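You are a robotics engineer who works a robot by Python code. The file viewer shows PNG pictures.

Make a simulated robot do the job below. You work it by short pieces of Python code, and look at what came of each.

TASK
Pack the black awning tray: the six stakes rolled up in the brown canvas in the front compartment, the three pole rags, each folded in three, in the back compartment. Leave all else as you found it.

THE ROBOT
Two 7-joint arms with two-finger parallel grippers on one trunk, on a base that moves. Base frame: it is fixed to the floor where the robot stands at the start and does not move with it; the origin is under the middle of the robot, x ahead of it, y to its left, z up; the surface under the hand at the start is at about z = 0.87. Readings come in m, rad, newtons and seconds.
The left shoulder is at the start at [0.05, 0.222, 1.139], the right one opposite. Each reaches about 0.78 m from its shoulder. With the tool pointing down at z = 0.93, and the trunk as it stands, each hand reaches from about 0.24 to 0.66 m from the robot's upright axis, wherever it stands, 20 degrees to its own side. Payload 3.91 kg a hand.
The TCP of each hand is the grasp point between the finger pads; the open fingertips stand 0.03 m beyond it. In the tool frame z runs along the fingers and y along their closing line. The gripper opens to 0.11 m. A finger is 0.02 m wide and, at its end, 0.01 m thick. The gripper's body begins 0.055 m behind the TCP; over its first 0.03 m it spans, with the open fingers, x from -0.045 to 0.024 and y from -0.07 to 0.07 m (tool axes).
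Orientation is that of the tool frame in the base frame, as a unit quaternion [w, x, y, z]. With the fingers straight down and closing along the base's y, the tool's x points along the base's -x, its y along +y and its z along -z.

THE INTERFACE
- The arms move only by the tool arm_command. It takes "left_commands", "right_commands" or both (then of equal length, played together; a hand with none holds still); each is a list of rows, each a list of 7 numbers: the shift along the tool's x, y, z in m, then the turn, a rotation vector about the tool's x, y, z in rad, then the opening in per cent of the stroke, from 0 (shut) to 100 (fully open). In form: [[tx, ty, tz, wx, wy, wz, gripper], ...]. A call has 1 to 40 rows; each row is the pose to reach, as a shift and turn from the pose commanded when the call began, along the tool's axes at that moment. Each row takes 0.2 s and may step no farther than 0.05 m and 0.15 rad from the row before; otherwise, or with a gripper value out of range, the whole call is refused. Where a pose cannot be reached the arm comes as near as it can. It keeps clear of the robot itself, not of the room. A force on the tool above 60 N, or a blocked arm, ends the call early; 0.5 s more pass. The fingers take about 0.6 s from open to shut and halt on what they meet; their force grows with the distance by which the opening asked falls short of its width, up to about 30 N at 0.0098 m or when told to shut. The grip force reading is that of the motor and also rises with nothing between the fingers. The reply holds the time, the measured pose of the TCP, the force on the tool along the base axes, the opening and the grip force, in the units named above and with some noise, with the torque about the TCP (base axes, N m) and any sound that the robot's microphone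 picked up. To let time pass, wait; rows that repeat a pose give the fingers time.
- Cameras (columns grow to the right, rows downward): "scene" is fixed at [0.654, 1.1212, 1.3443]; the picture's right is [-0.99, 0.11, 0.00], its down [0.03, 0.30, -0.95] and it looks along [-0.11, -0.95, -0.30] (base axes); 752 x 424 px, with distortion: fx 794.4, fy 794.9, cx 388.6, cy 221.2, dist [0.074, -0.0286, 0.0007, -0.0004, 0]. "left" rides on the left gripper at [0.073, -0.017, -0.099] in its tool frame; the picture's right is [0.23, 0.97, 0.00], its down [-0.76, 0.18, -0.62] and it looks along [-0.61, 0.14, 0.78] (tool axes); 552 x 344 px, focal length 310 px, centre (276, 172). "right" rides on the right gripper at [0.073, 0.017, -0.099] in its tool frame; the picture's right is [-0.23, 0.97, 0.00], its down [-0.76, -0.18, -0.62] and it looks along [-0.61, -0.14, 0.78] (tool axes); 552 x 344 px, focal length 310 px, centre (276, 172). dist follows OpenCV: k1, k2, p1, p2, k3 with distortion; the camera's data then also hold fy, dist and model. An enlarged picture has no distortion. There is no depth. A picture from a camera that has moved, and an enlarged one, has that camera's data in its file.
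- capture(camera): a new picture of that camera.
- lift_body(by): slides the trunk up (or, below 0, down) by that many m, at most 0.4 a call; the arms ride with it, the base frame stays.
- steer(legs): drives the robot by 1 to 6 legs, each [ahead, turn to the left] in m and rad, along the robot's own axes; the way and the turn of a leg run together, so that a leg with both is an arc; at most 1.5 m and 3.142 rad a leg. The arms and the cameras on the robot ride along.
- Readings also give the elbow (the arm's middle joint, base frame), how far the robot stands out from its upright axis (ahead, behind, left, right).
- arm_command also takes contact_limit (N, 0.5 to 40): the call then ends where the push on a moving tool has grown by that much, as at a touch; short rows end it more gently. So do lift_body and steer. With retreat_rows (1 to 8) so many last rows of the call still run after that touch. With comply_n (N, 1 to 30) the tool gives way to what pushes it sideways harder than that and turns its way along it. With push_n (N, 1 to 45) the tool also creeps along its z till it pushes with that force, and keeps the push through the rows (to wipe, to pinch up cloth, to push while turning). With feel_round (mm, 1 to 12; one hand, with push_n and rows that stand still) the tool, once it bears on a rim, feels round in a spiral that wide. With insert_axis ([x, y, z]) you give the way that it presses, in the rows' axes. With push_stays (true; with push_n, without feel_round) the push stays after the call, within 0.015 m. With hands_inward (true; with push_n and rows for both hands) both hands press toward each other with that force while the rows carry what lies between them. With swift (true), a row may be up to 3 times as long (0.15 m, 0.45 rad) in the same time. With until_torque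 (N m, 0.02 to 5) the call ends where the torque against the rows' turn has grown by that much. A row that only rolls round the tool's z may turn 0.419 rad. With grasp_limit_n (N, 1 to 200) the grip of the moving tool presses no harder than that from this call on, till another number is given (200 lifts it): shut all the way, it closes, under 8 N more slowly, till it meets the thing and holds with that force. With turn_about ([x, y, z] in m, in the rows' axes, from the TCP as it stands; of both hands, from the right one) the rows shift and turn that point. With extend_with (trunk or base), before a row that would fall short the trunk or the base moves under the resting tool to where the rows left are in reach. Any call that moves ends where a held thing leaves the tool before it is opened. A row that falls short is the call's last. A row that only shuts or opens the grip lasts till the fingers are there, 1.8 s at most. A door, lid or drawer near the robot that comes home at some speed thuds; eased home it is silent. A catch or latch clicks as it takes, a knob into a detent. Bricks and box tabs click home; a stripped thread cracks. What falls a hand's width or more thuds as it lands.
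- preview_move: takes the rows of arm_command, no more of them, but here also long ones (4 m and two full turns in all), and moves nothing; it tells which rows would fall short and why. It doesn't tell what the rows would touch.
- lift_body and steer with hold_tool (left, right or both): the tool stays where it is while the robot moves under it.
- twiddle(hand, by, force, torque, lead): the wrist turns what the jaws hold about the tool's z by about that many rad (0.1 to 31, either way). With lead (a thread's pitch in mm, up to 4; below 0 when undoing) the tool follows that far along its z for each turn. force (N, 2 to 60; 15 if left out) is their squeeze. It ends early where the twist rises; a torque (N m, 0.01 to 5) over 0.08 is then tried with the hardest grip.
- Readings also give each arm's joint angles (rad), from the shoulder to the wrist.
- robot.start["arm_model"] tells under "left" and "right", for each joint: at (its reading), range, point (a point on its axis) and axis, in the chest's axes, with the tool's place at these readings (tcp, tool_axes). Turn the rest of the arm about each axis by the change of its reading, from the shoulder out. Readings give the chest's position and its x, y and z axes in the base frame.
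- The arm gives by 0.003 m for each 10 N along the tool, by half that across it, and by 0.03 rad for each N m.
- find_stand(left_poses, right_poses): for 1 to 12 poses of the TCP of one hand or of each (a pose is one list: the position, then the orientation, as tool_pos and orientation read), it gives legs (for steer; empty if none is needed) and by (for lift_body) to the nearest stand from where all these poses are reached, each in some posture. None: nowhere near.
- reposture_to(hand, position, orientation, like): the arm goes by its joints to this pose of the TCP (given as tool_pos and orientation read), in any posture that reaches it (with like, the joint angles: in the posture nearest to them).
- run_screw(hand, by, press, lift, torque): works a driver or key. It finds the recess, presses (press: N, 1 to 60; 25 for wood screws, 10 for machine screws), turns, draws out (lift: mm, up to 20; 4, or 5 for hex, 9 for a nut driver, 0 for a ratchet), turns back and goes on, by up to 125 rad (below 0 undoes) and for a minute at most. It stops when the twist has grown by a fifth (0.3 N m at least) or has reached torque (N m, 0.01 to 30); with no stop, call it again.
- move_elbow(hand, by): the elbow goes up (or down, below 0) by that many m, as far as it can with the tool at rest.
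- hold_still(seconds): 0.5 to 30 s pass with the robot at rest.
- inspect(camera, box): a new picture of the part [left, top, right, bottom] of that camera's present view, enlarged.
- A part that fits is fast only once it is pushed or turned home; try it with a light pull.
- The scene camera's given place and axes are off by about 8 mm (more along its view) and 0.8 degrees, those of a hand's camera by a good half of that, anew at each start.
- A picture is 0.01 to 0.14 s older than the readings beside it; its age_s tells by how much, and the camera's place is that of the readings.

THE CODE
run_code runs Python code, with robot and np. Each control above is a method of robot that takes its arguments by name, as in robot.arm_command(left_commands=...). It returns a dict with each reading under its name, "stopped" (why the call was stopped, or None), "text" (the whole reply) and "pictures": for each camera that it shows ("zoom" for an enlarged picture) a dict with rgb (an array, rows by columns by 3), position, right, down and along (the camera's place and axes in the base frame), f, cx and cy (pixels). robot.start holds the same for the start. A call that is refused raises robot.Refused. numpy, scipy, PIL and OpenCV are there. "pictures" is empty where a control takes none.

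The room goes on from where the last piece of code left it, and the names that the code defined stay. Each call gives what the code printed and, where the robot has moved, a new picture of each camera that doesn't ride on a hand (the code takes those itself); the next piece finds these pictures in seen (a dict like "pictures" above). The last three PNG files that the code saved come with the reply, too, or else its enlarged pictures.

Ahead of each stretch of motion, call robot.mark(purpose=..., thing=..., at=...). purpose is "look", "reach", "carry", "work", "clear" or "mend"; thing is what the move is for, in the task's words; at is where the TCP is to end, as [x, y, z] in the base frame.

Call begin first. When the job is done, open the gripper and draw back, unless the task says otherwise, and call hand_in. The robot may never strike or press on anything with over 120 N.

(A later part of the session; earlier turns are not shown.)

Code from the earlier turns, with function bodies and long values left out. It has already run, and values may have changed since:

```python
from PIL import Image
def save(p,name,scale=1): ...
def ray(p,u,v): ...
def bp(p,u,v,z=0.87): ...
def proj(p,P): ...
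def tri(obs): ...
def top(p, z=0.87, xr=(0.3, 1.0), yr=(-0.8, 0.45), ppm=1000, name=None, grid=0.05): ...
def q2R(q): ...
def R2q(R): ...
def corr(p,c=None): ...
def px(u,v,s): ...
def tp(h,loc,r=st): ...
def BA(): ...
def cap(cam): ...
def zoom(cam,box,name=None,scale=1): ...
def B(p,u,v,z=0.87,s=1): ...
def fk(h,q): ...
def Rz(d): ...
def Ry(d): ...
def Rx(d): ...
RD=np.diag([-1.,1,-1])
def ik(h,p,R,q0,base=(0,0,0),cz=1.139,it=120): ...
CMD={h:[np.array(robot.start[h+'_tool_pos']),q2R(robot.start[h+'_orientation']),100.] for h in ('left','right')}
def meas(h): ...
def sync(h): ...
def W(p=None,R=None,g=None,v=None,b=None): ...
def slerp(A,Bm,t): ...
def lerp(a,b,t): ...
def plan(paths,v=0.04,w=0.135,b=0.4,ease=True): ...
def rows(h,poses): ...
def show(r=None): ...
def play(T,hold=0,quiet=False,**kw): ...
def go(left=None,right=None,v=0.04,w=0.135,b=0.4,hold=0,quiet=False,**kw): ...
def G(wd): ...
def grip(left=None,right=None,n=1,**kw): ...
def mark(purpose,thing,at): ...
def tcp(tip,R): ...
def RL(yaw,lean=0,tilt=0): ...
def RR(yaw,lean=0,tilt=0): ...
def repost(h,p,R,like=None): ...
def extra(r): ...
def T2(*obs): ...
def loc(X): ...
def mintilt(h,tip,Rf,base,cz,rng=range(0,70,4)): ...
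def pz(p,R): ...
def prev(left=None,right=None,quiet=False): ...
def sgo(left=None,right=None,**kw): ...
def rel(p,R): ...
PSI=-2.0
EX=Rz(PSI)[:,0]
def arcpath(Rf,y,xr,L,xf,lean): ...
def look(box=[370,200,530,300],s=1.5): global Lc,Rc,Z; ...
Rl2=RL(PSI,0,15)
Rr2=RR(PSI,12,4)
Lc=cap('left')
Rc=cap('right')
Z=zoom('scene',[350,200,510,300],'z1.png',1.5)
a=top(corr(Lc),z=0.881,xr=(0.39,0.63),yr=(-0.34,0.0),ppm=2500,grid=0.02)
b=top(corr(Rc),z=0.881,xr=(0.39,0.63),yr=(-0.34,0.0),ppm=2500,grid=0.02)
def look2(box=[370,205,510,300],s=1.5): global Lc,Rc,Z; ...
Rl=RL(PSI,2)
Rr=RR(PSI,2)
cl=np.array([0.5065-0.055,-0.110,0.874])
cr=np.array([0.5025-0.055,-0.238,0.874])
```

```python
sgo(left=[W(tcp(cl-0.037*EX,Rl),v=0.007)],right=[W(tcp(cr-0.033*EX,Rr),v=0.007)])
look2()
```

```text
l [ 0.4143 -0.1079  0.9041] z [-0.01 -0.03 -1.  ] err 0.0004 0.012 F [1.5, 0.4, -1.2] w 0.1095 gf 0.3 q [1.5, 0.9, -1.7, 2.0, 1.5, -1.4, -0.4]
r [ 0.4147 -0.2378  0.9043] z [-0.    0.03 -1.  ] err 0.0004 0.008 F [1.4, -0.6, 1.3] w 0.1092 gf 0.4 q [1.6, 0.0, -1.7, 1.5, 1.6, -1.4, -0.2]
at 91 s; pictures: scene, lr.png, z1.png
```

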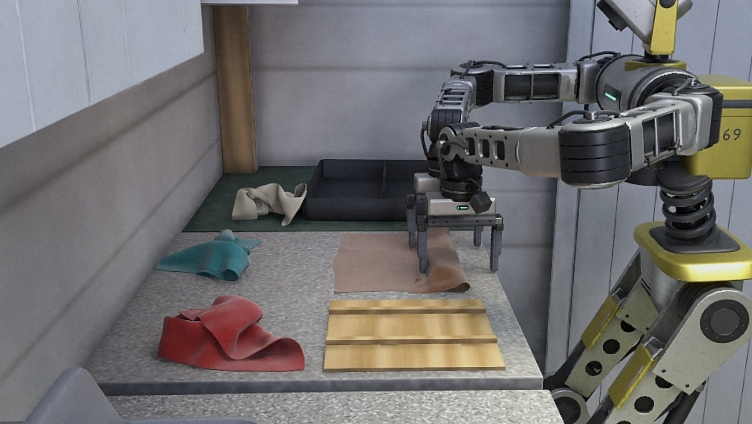

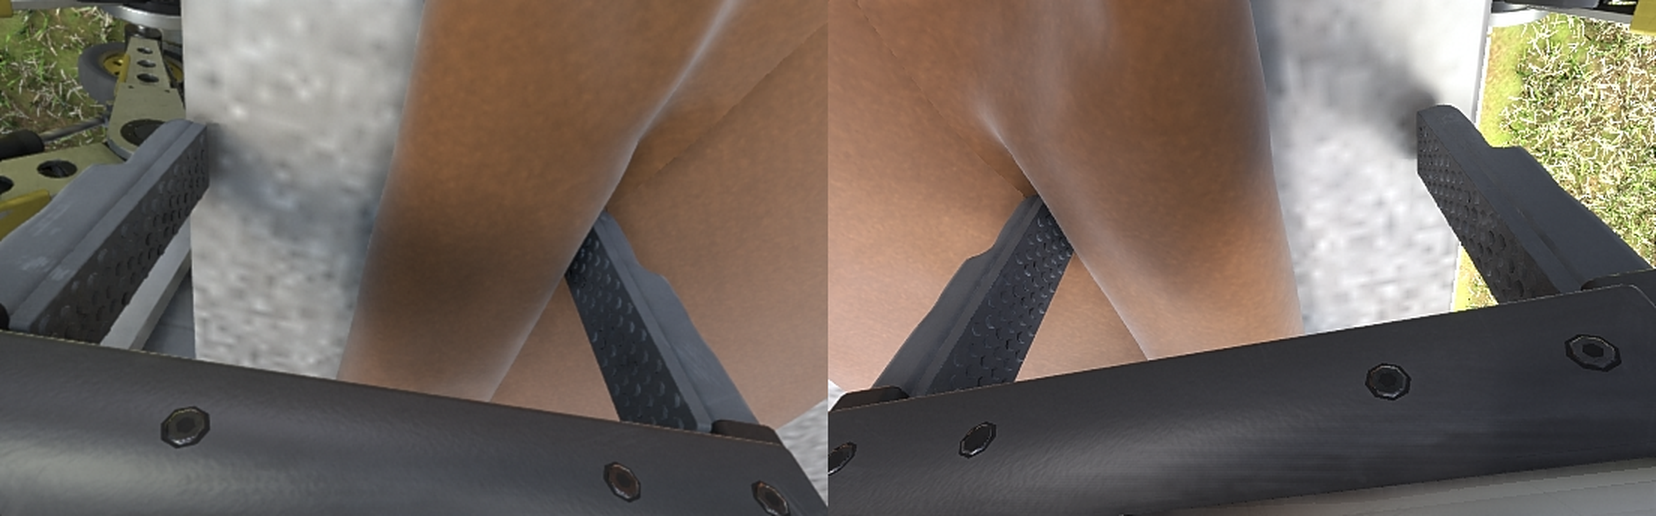

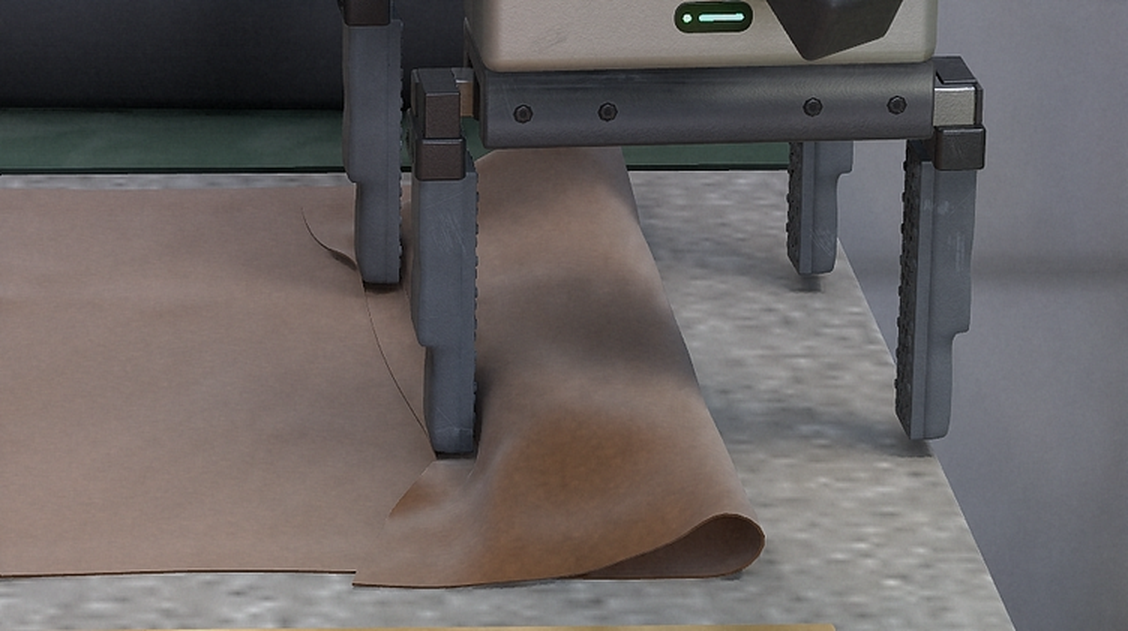

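```python
cl=cl-0.037*EX;cr=cr-0.033*EX
mark('work','brown canvas',tcp(cl+0.008*EX,Rl))
T={'left':[],'right':[]}
for k,wd in enumerate((0.098,0.086,0.074,0.063,0.054,0.046,0.036)):
    T['left'].append((tcp(cl+(0.11-max(wd,0.054))/2*EX,Rl),Rl,G(wd)));T['right'].append((tcp(cr+(0.11-max(wd,0.060))/2*EX,Rr),Rr,G(wd)))
play(T,grasp_limit_n=12,hold=1)
look2()
```

```text
l [ 0.4425 -0.1091  0.904 ] z [-0.01 -0.03 -1.  ] err 0.0005 0.012 F [-0.7, 2.1, -0.7] w 0.0485 gf 11.2 q [1.5, 0.9, -1.7, 1.9, 1.5, -1.4, -0.5]
r [ 0.4393 -0.2388  0.9045] z [-0.    0.03 -1.  ] err 0.0005 0.005 F [-2.0, -0.5, 1.3] w 0.063 gf 10.3 q [1.5, 0.0, -1.7, 1.3, 1.6, -1.4, -0.3]
at 98 s; pictures: scene, lr.png, z1.png
```

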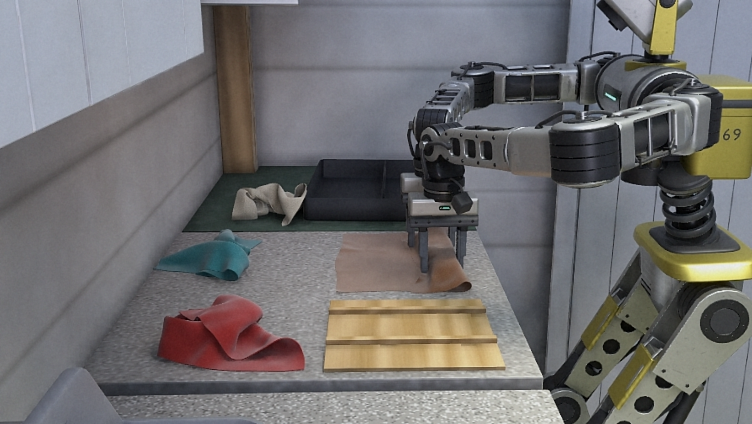

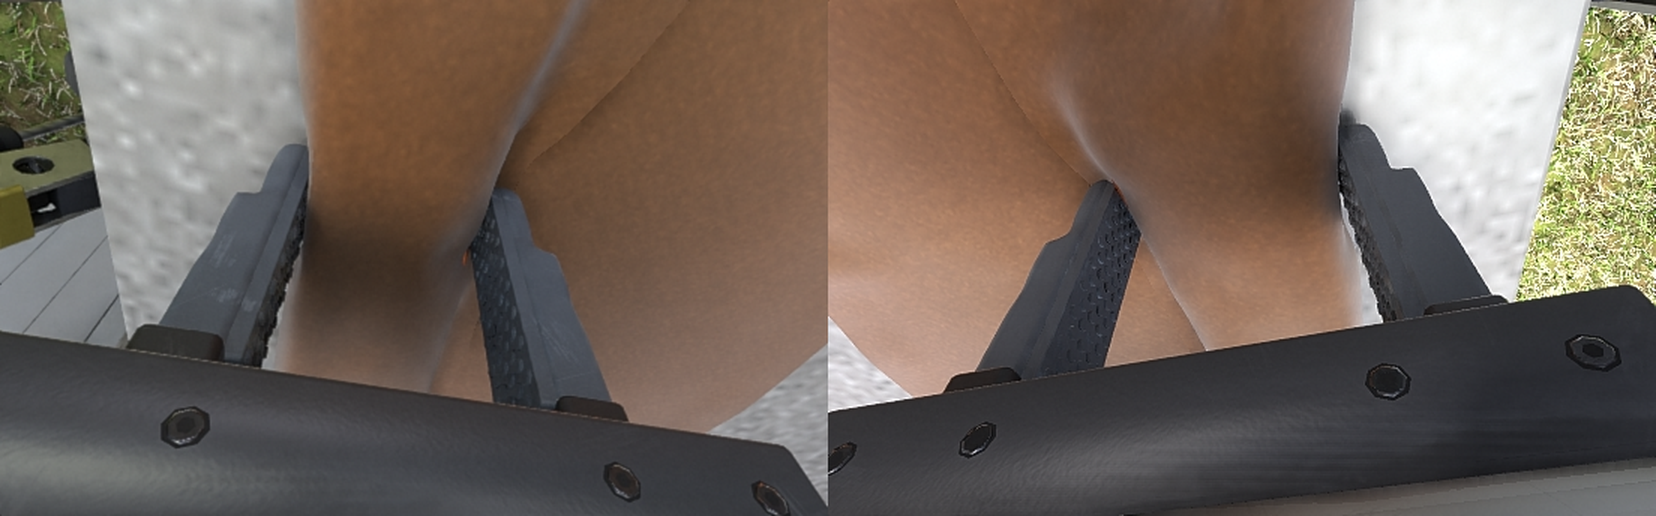

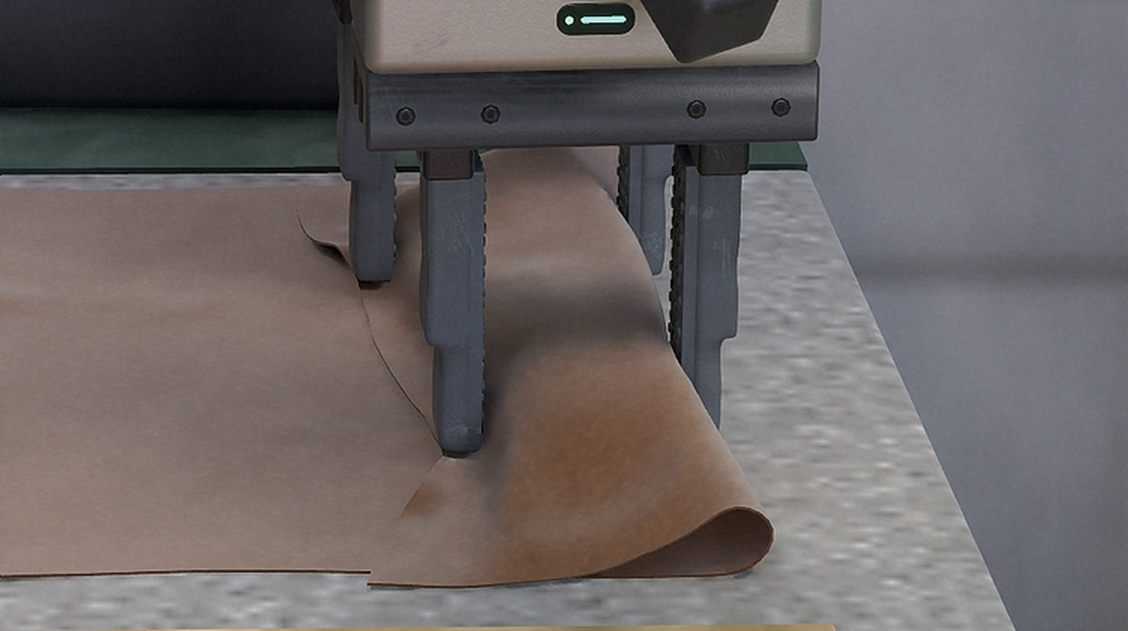

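```python
pl=CMD['left'][0]-0.024*EX;pr=CMD['right'][0]-0.022*EX
go(left=[W(pl,v=0.01)],right=[W(pr,v=0.01)],quiet=True)
mark('clear','brown canvas',pl+[0,0,0.05])
grip(left=G(0.060),right=G(0.074),quiet=True,grasp_limit_n=200)
Rl=RL(PSI,0,1.2);Rr=RR(PSI,7,1.2)
hl=np.array([0.566,-0.083,0.905]);hr=np.array([0.562,-0.262,0.905])
mark('reach','brown canvas',tcp(hl-[0,0,0.033],Rl))
sgo(left=[W(pl+[0,0,0.05],v=0.025),W(tcp(hl+[-0.03,0,0.02],Rl),Rl,G(0.032)),W(tcp(hl,Rl),v=0.025)],right=[W(pr+[0,0,0.05],v=0.025),W(tcp(hr+[-0.03,0,0.02],Rr),Rr,G(0.032)),W(tcp(hr,Rr),v=0.025)])
look2([325,205,495,305])
a=top(corr(Lc),z=0.871,xr=(0.37,0.63),yr=(-0.34,0.0),ppm=2500,grid=0.02)
b=top(corr(Rc),z=0.871,xr=(0.37,0.63),yr=(-0.34,0.0),ppm=2500,grid=0.02)
Image.fromarray(np.vstack([a,b])).save('t1.png')
```

```text
l [ 0.5663 -0.0836  0.9337] z [-0.03  0.   -1.  ] err 0.0015 0.014 F [-1.9, 2.0, 0.5] w 0.0333 gf 0.0 q [1.6, 0.7, -1.7, 1.2, 1.6, -1.5, -0.9]
r [ 0.5623 -0.2658  0.935 ] z [-0.02  0.12 -0.99] err 0.0003 0.005 F [-1.4, 0.0, 1.0] w 0.0338 gf 0.0 q [1.5, -0.2, -1.6, 0.5, 1.7, -1.5, -0.9]
at 107 s; pictures: scene, lr.png, z1.png, t1.png
```

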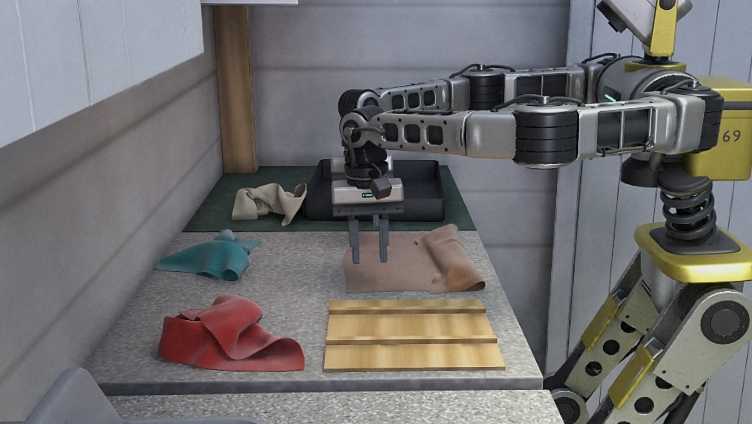

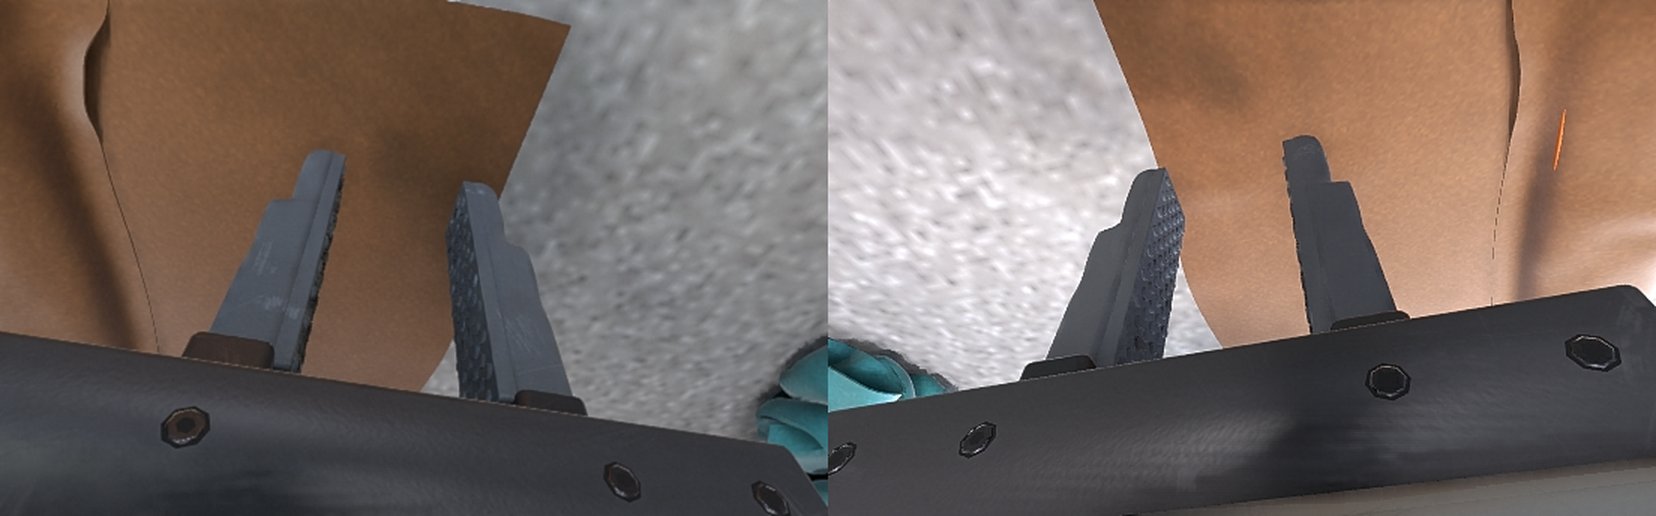

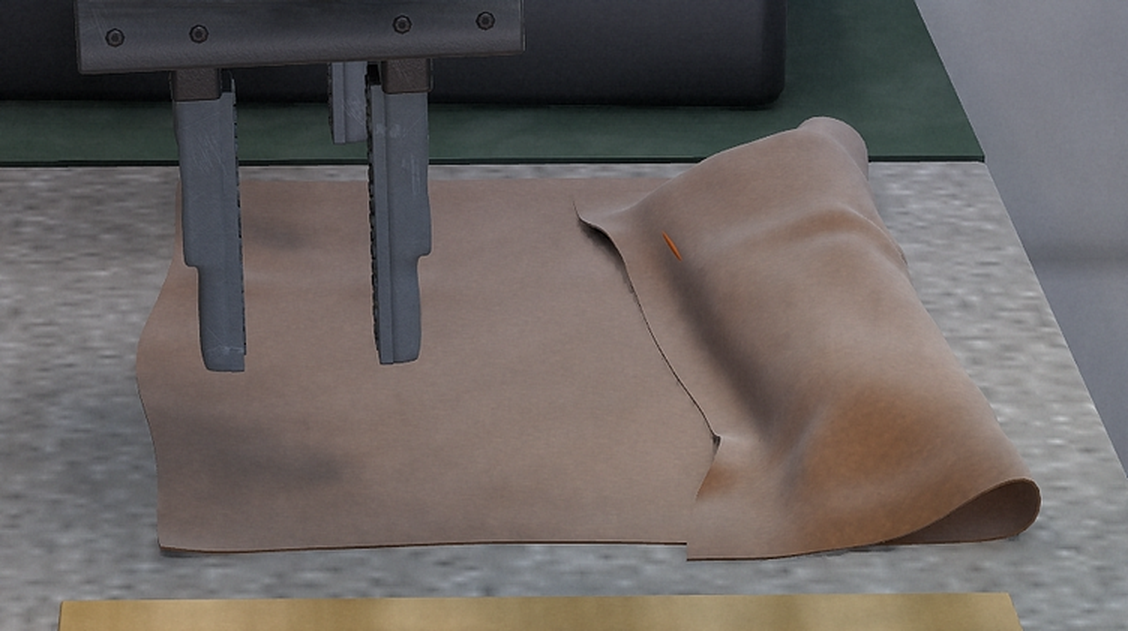

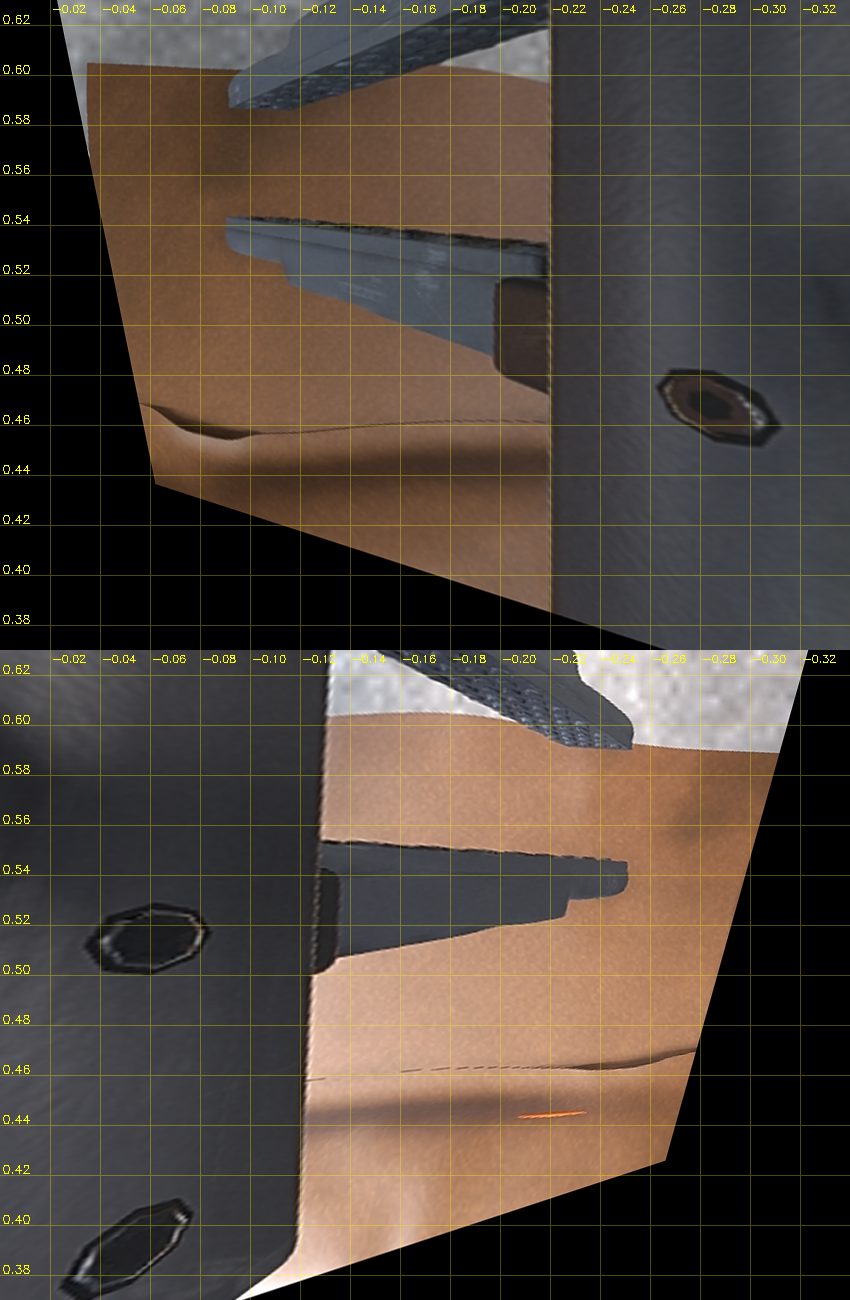

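```python
sync('left');sync('right')
def pinch(hands,F=10,n=5):
    p0={h:tuple(CMD[h]) for h in hands}
    r=play({h:[p0[h]]*n+[(p0[h][0],p0[h][1],0)] for h in hands},push_n=F,quiet=True)
    for h in hands:
        p,R=meas(h);f=np.array(r[h+'_wrist_force'])
        CMD[h][0]=p+R[:,2]*0.0003*max(0,-f@R[:,2])
    show(r);return r
Rl=RL(PSI,0,1.2);Rr=RR(-8,15,1.2)
tl=np.array([0.602+0.003-0.016,-0.083,0.872]);tr=np.array([0.5905+0.003-0.016,-0.268,0.874])
mark('reach','brown canvas',tcp(tl,Rl))
sgo(left=[W(tcp(tl+[0,0,0.012],Rl),Rl,G(0.032),v=0.02),W(tcp(tl,Rl),v=0.012)],right=[W(tcp(tr+[0,0,0.012],Rr),Rr,G(0.032),v=0.02),W(tcp(tr,Rr),v=0.012)],quiet=True)
pinch(['left','right'])
look2([325,205,495,305])
```

```text
l [ 0.5901 -0.0832  0.9003] z [-0.01  0.   -1.  ] err 0.0029 0.010 F [-1.6, 2.1, 9.6] w 0.004 gf 8.0 q [1.5, 0.6, -1.7, 1.1, 1.6, -1.5, -1.0]
r [ 0.5765 -0.2737  0.9021] z [ 0.02  0.26 -0.97] err 0.0029 0.005 F [-2.1, -1.5, 9.5] w 0.0018 gf 30.4 q [1.5, -0.2, -1.5, 0.5, 1.7, -1.4, -0.9]
at 115 s; pictures: scene, lr.png, z1.png
```

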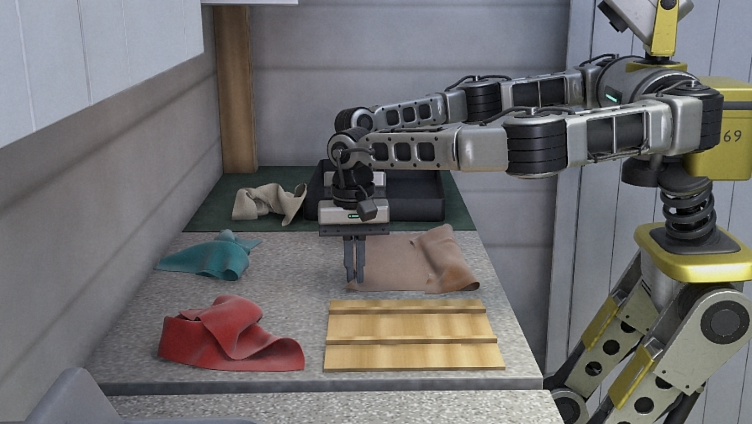

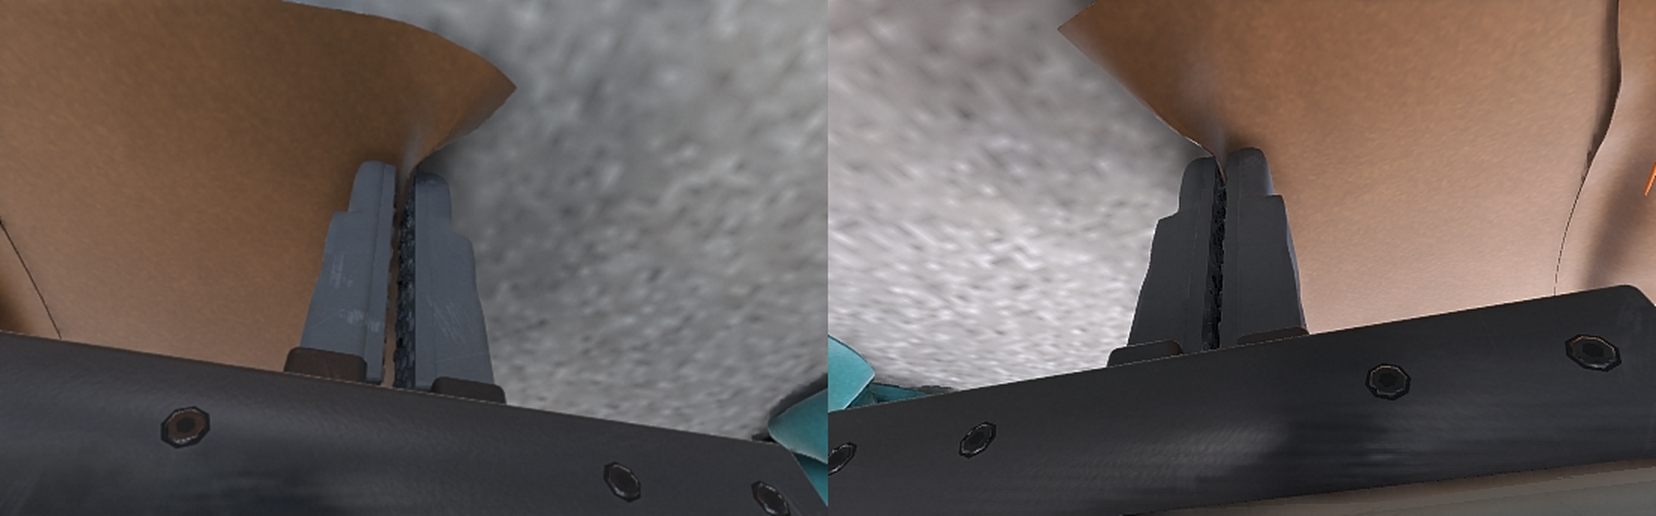

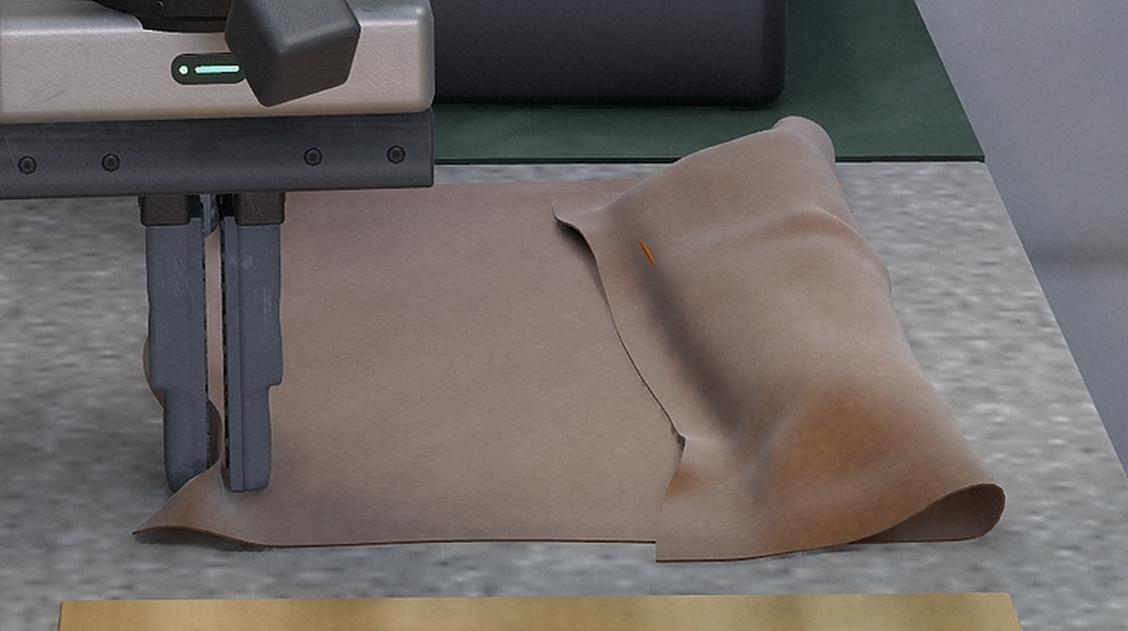

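```python
CMD['left'][1]=Rl;CMD['right'][1]=Rr
def wrap(Rf,x0,xf,y0,yf,lean0,yaw0):
    w=[]
    for s,z,t in ((0.04,0.893,0),(0.22,0.935,-5),(0.5,0.955,-12),(0.8,0.935,-20),(1,0.893,-25)):
        R=Rf(yaw0+(PSI-yaw0)*s,lean0*(1-0.4*s),t);w.append(W(tcp([x0+(xf-x0)*s,y0+(yf-y0)*s,z],R),R,v=0.028 if 0.1<s<1 else 0.016,b=0.5))
    return w
wl=wrap(RL,0.590,0.349,-0.083,-0.078,0,PSI);wr=wrap(RR,0.577,0.358,-0.266,-0.260,15,-8)
mark('work','brown canvas',wl[-1]['p'])
sgo(left=wl,right=wr)
look2([380,200,540,300])
```

```text
left hand would fall short: row 5 (row 5: joint 4 at its end (1 is at the shoulder); short by 0.037 m and 0.035 rad; the last pose is in reach with the trunk moved by 0.1 m; with extend_with the robot looks for a place from which the rows are in reach)
Traceback (most recent call last):
  File "code42", line 10, in <module>
    sgo(left=wl,right=wr)
    ~~~^^^^^^^^^^^^^^^^^^
  File "code24", line 14, in sgo
    if not prev(left,right,True): raise Exception('out of reach')
                                  ^^^^^^^^^^^^^^^^^^^^^^^^^^^^^^^
Exception: out of reach
at 115 s; pictures: scene
```

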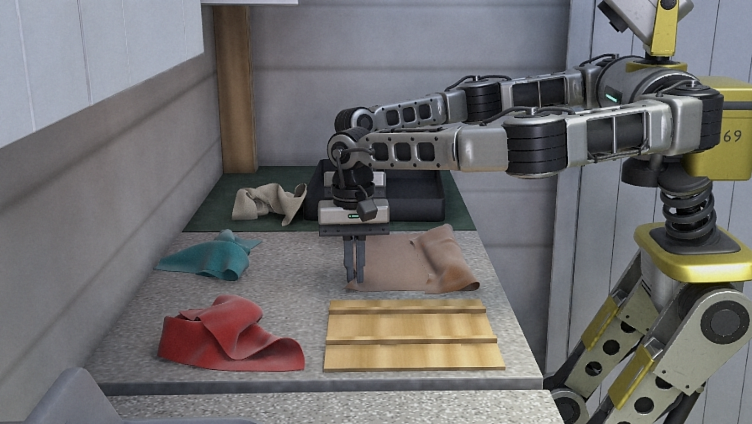

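```python
def wrap(Rf,x0,xf,y0,yf,lean0,yaw0,tf):
    w=[]
    for s,z,t in ((0.04,0.893,0),(0.22,0.935,0.3),(0.5,0.955,0.6),(0.8,0.935,0.9),(1,0.893,1)):
        R=Rf(yaw0+(PSI-yaw0)*s,lean0*(1-0.4*s),t*tf);w.append(W(tcp([x0+(xf-x0)*s,y0+(yf-y0)*s,z],R),R,v=0.028 if 0.1<s<1 else 0.016,b=0.5))
    return w
wl=wrap(RL,0.590,0.350,-0.083,-0.078,0,PSI,-10);wr=wrap(RR,0.577,0.358,-0.266,-0.260,15,-8,-12)
mark('work','brown canvas',wl[-1]['p'])
sgo(left=wl,right=wr)
look2([380,200,540,300])
```

```text
l [ 0.3451 -0.079   0.9168] z [ 0.18 -0.01 -0.98] err 0.0059 0.008 F [0.4, 1.3, -0.6] w 0.002 gf 29.6 q [1.6, 1.2, -1.7, 2.4, 1.3, -1.4, -0.2]
r [ 0.3524 -0.2652  0.9181] z [ 0.21  0.15 -0.97] err 0.0040 0.002 F [-0.1, 0.0, 0.8] w 0.0018 gf 30.3 q [1.6, 0.3, -1.7, 2.0, 1.3, -1.3, 0.1]
at 120 s; pictures: scene, lr.png, z1.png
```

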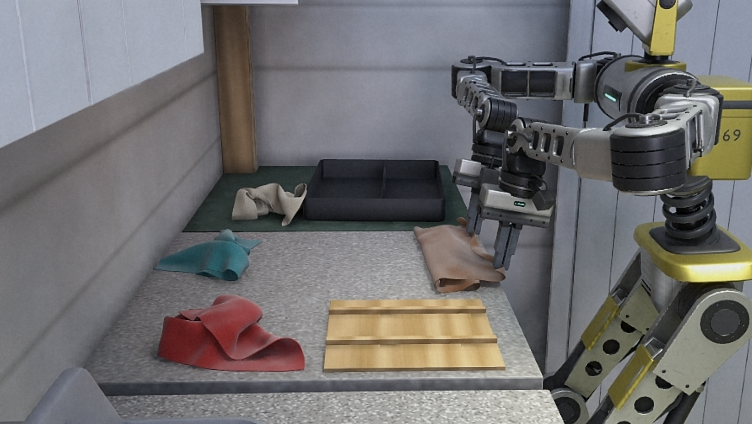

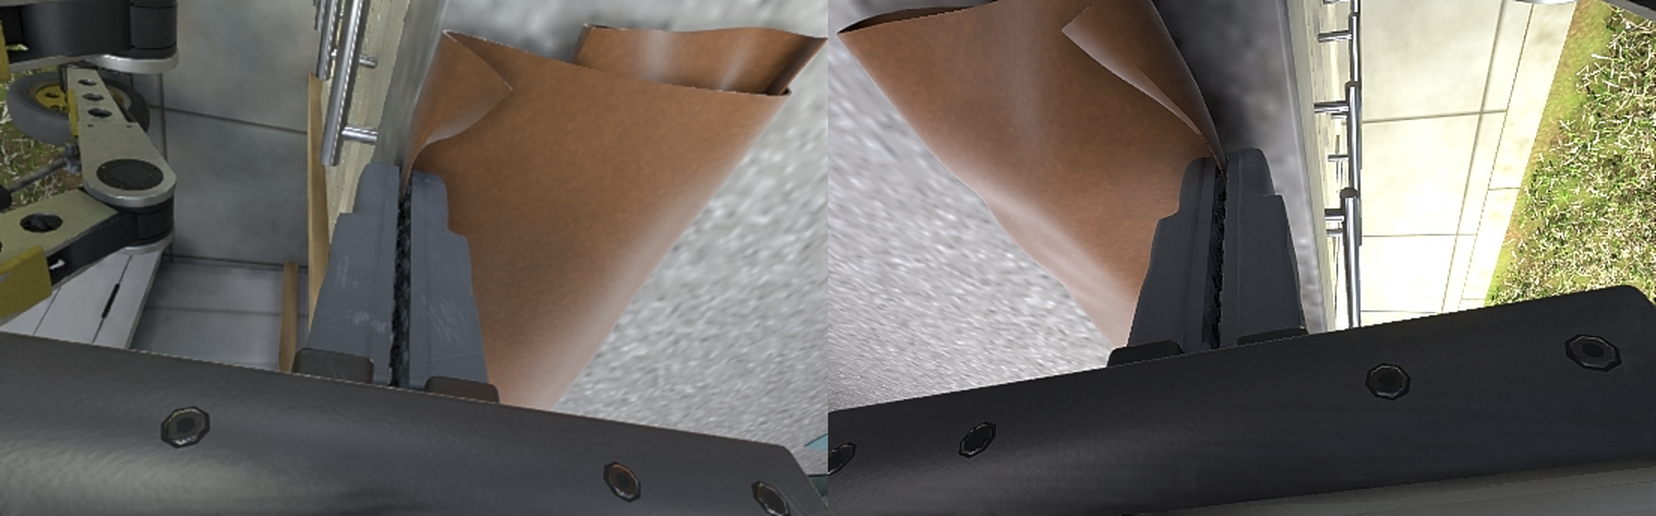

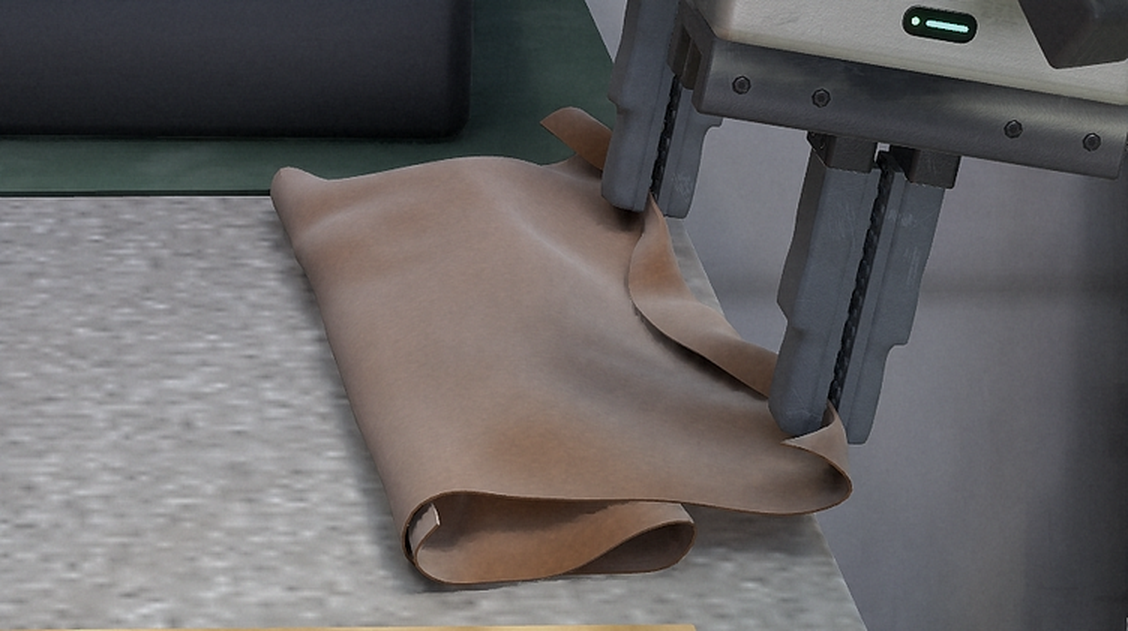

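```python
sync('left');sync('right')
print('outer L edge',T2((Z,455,492,1.5),(Lc,780,95,1.5)),'inner rear',T2((Z,686,508,1.5),(Lc,588,26,1.5)),'bottom',B(Z,560,577,0.871,1.5),B(Z,460,583,0.872,1.5))
print('right end',T2((Z,285,168,1.5),(Rc,838-828+8,30,1.5)))
print('front fold',[B(Z,*uv,0.886,1.5) for uv in ((402,530),(350,400),(310,290),(275,200))])
zoom('scene',[405,215,520,300],'z1.png',1.5)
```

```text
outer L edge (array([ 0.4536, -0.0327,  0.8903]), array([0.0002, 0.0002])) inner rear (array([ 0.3932, -0.0279,  0.8834]), array([0.0034, 0.0034])) bottom [ 0.4285 -0.0216  0.871 ] [ 0.4542 -0.0176  0.872 ]
right end (array([ 0.4576, -0.3224,  0.8827]), array([0.0002, 0.0002]))
front fold [array([ 0.4687, -0.0189,  0.886 ]), array([ 0.4683, -0.1112,  0.886 ]), array([ 0.4668, -0.2001,  0.886 ]), array([ 0.4661, -0.2818,  0.886 ])]
at 120 s; pictures: z1.png
```

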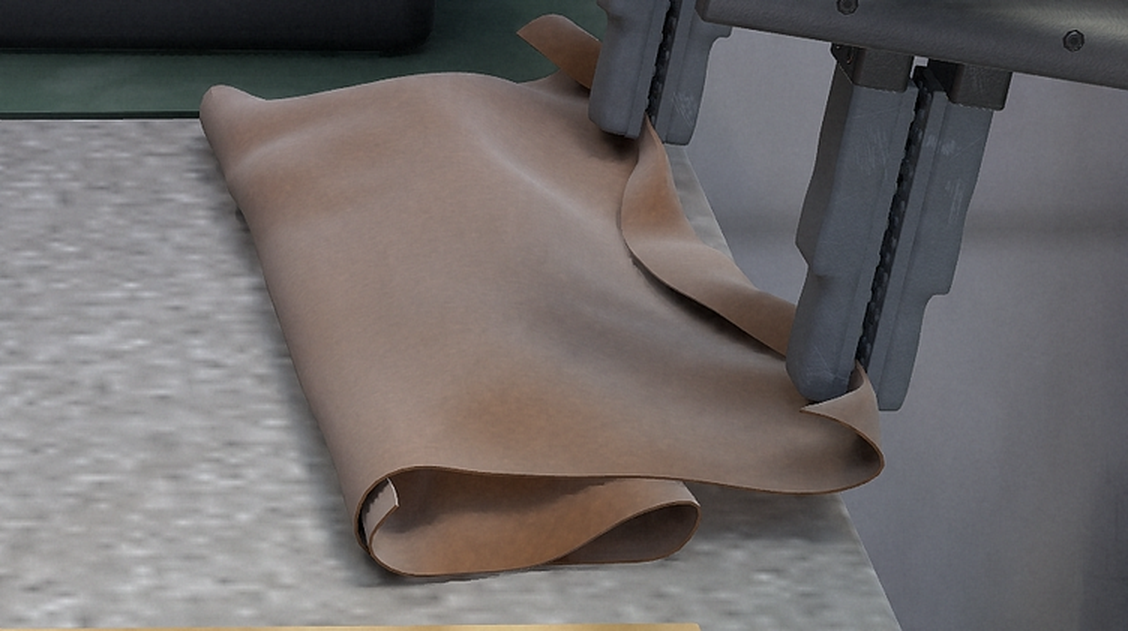

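```python
def tipof(h): return CMD[h][0]+0.03*CMD[h][1][:,2]
tl=tipof('left');tr=tipof('right');print(tl,tr)
Rl=RL(PSI,0,-6);Rr=RR(PSI,8,-12)
mark('work','brown canvas',tcp(tl+[-0.012,0.004,-0.002],Rl))
sgo(left=[W(tcp(tl+[-0.012,0.004,-0.002],Rl),Rl,v=0.008)],right=[W(tcp(tr+[-0.012,0.004,-0.002],Rr),Rr,v=0.008)],quiet=True)
mark('clear','brown canvas',tcp(tl+[-0.04,0.004,0.0],Rl))
grip(left=G(0.016),right=G(0.016),quiet=True)
Rl=RL(PSI,0,3);Rr=RR(PSI,5,-8)
sgo(left=[W(tcp(tl+[-0.045,0.004,-0.006],Rl),Rl,v=0.015)],right=[W(tcp(tr+[-0.045,0.004,-0.006],Rr),Rr,v=0.015)])
look2([380,200,540,300])
```

```text
[ 0.35046359 -0.07929515  0.88728484] [ 0.35874816 -0.26071132  0.88912497]
l [ 0.3076 -0.0748  0.9111] z [-0.05  0.01 -1.  ] err 0.0008 0.010 F [1.1, 1.0, -0.8] w 0.016 gf 0.0 q [1.5, 1.2, -1.7, 2.4, 1.5, -1.5, -0.2]
r [ 0.3097 -0.259   0.9122] z [ 0.14  0.08 -0.99] err 0.0006 0.007 F [1.7, 0.5, 0.5] w 0.0158 gf 0.1 q [1.6, 0.2, -1.7, 2.1, 1.3, -1.4, 0.2]
at 124 s; pictures: scene, lr.png, z1.png
```

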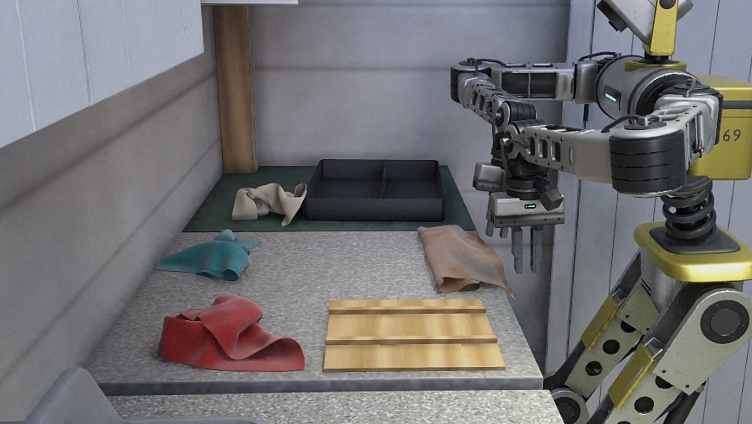

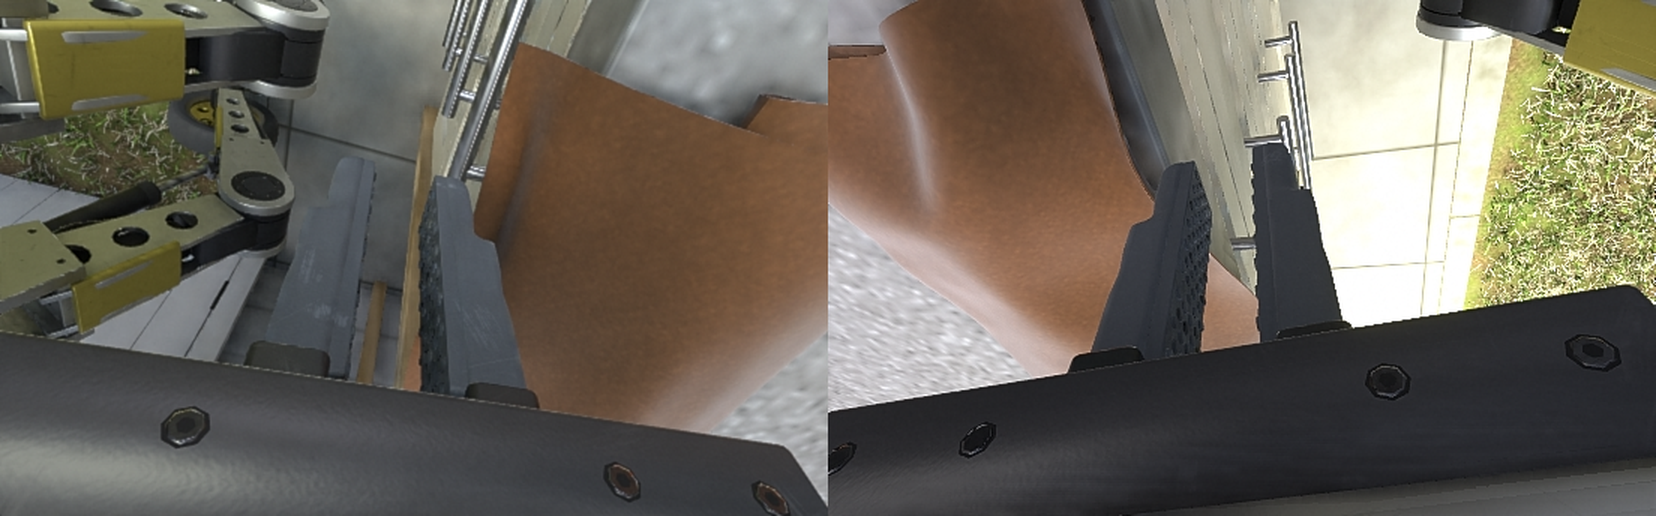

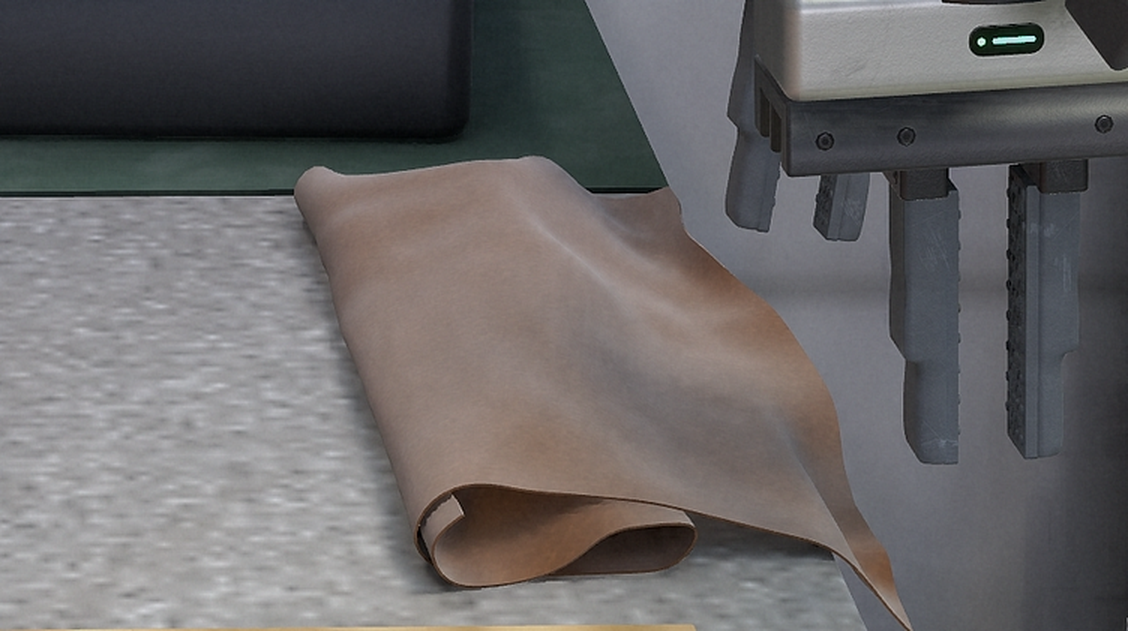

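```python
sync('left');sync('right')
def RF(yaw=0,fwd=0,roll=0): return Rz(yaw)@Ry(-fwd)@Rz(roll)@RD   # camera behind; fingers tilted forward by fwd toward heading yaw; roll about the tool axis
Rr=RR(-1,0);c=np.array([0.4285,-0.172,0.8735])
Rl=RF(15,12)
mark('reach','canvas roll',tcp(c,Rr))
sgo(left=[W([0.33,-0.05,0.975],RL(PSI),v=0.03),W([0.45,0.05,1.02],slerp(RL(PSI),Rl,0.55),G(0.04)),W([0.60,0.11,1.04],Rl)],
    right=[W([0.32,-0.255,0.965],v=0.03),W(tcp(c+[-0.02,-0.02,0.075],Rr),Rr,G(0.082)),W(tcp(c+[0,0,0.045],Rr))],quiet=True)
Rh=cap('right');save(Rh,'r.png',1.5)
sgo(right=[W(tcp(c,Rr),v=0.012)])
look2([380,200,540,300])
```

```text
l [0.5988 0.1108 1.0402] z [ 0.2   0.05 -0.98] err 0.0015 0.004 F [-1.5, 0.8, -1.1] w 0.039 gf 0.2 q [1.8, 1.0, -1.6, 1.1, 1.5, -1.6, 0.5]
r [ 0.4284 -0.172   0.904 ] z [ 0.  0. -1.] err 0.0005 0.002 F [-0.9, -0.1, 2.2] w 0.082 gf 0.1 q [1.5, -0.2, -1.7, 1.1, 1.6, -1.5, -0.3]
at 129 s; pictures: scene, r.png, lr.png, z1.png
```

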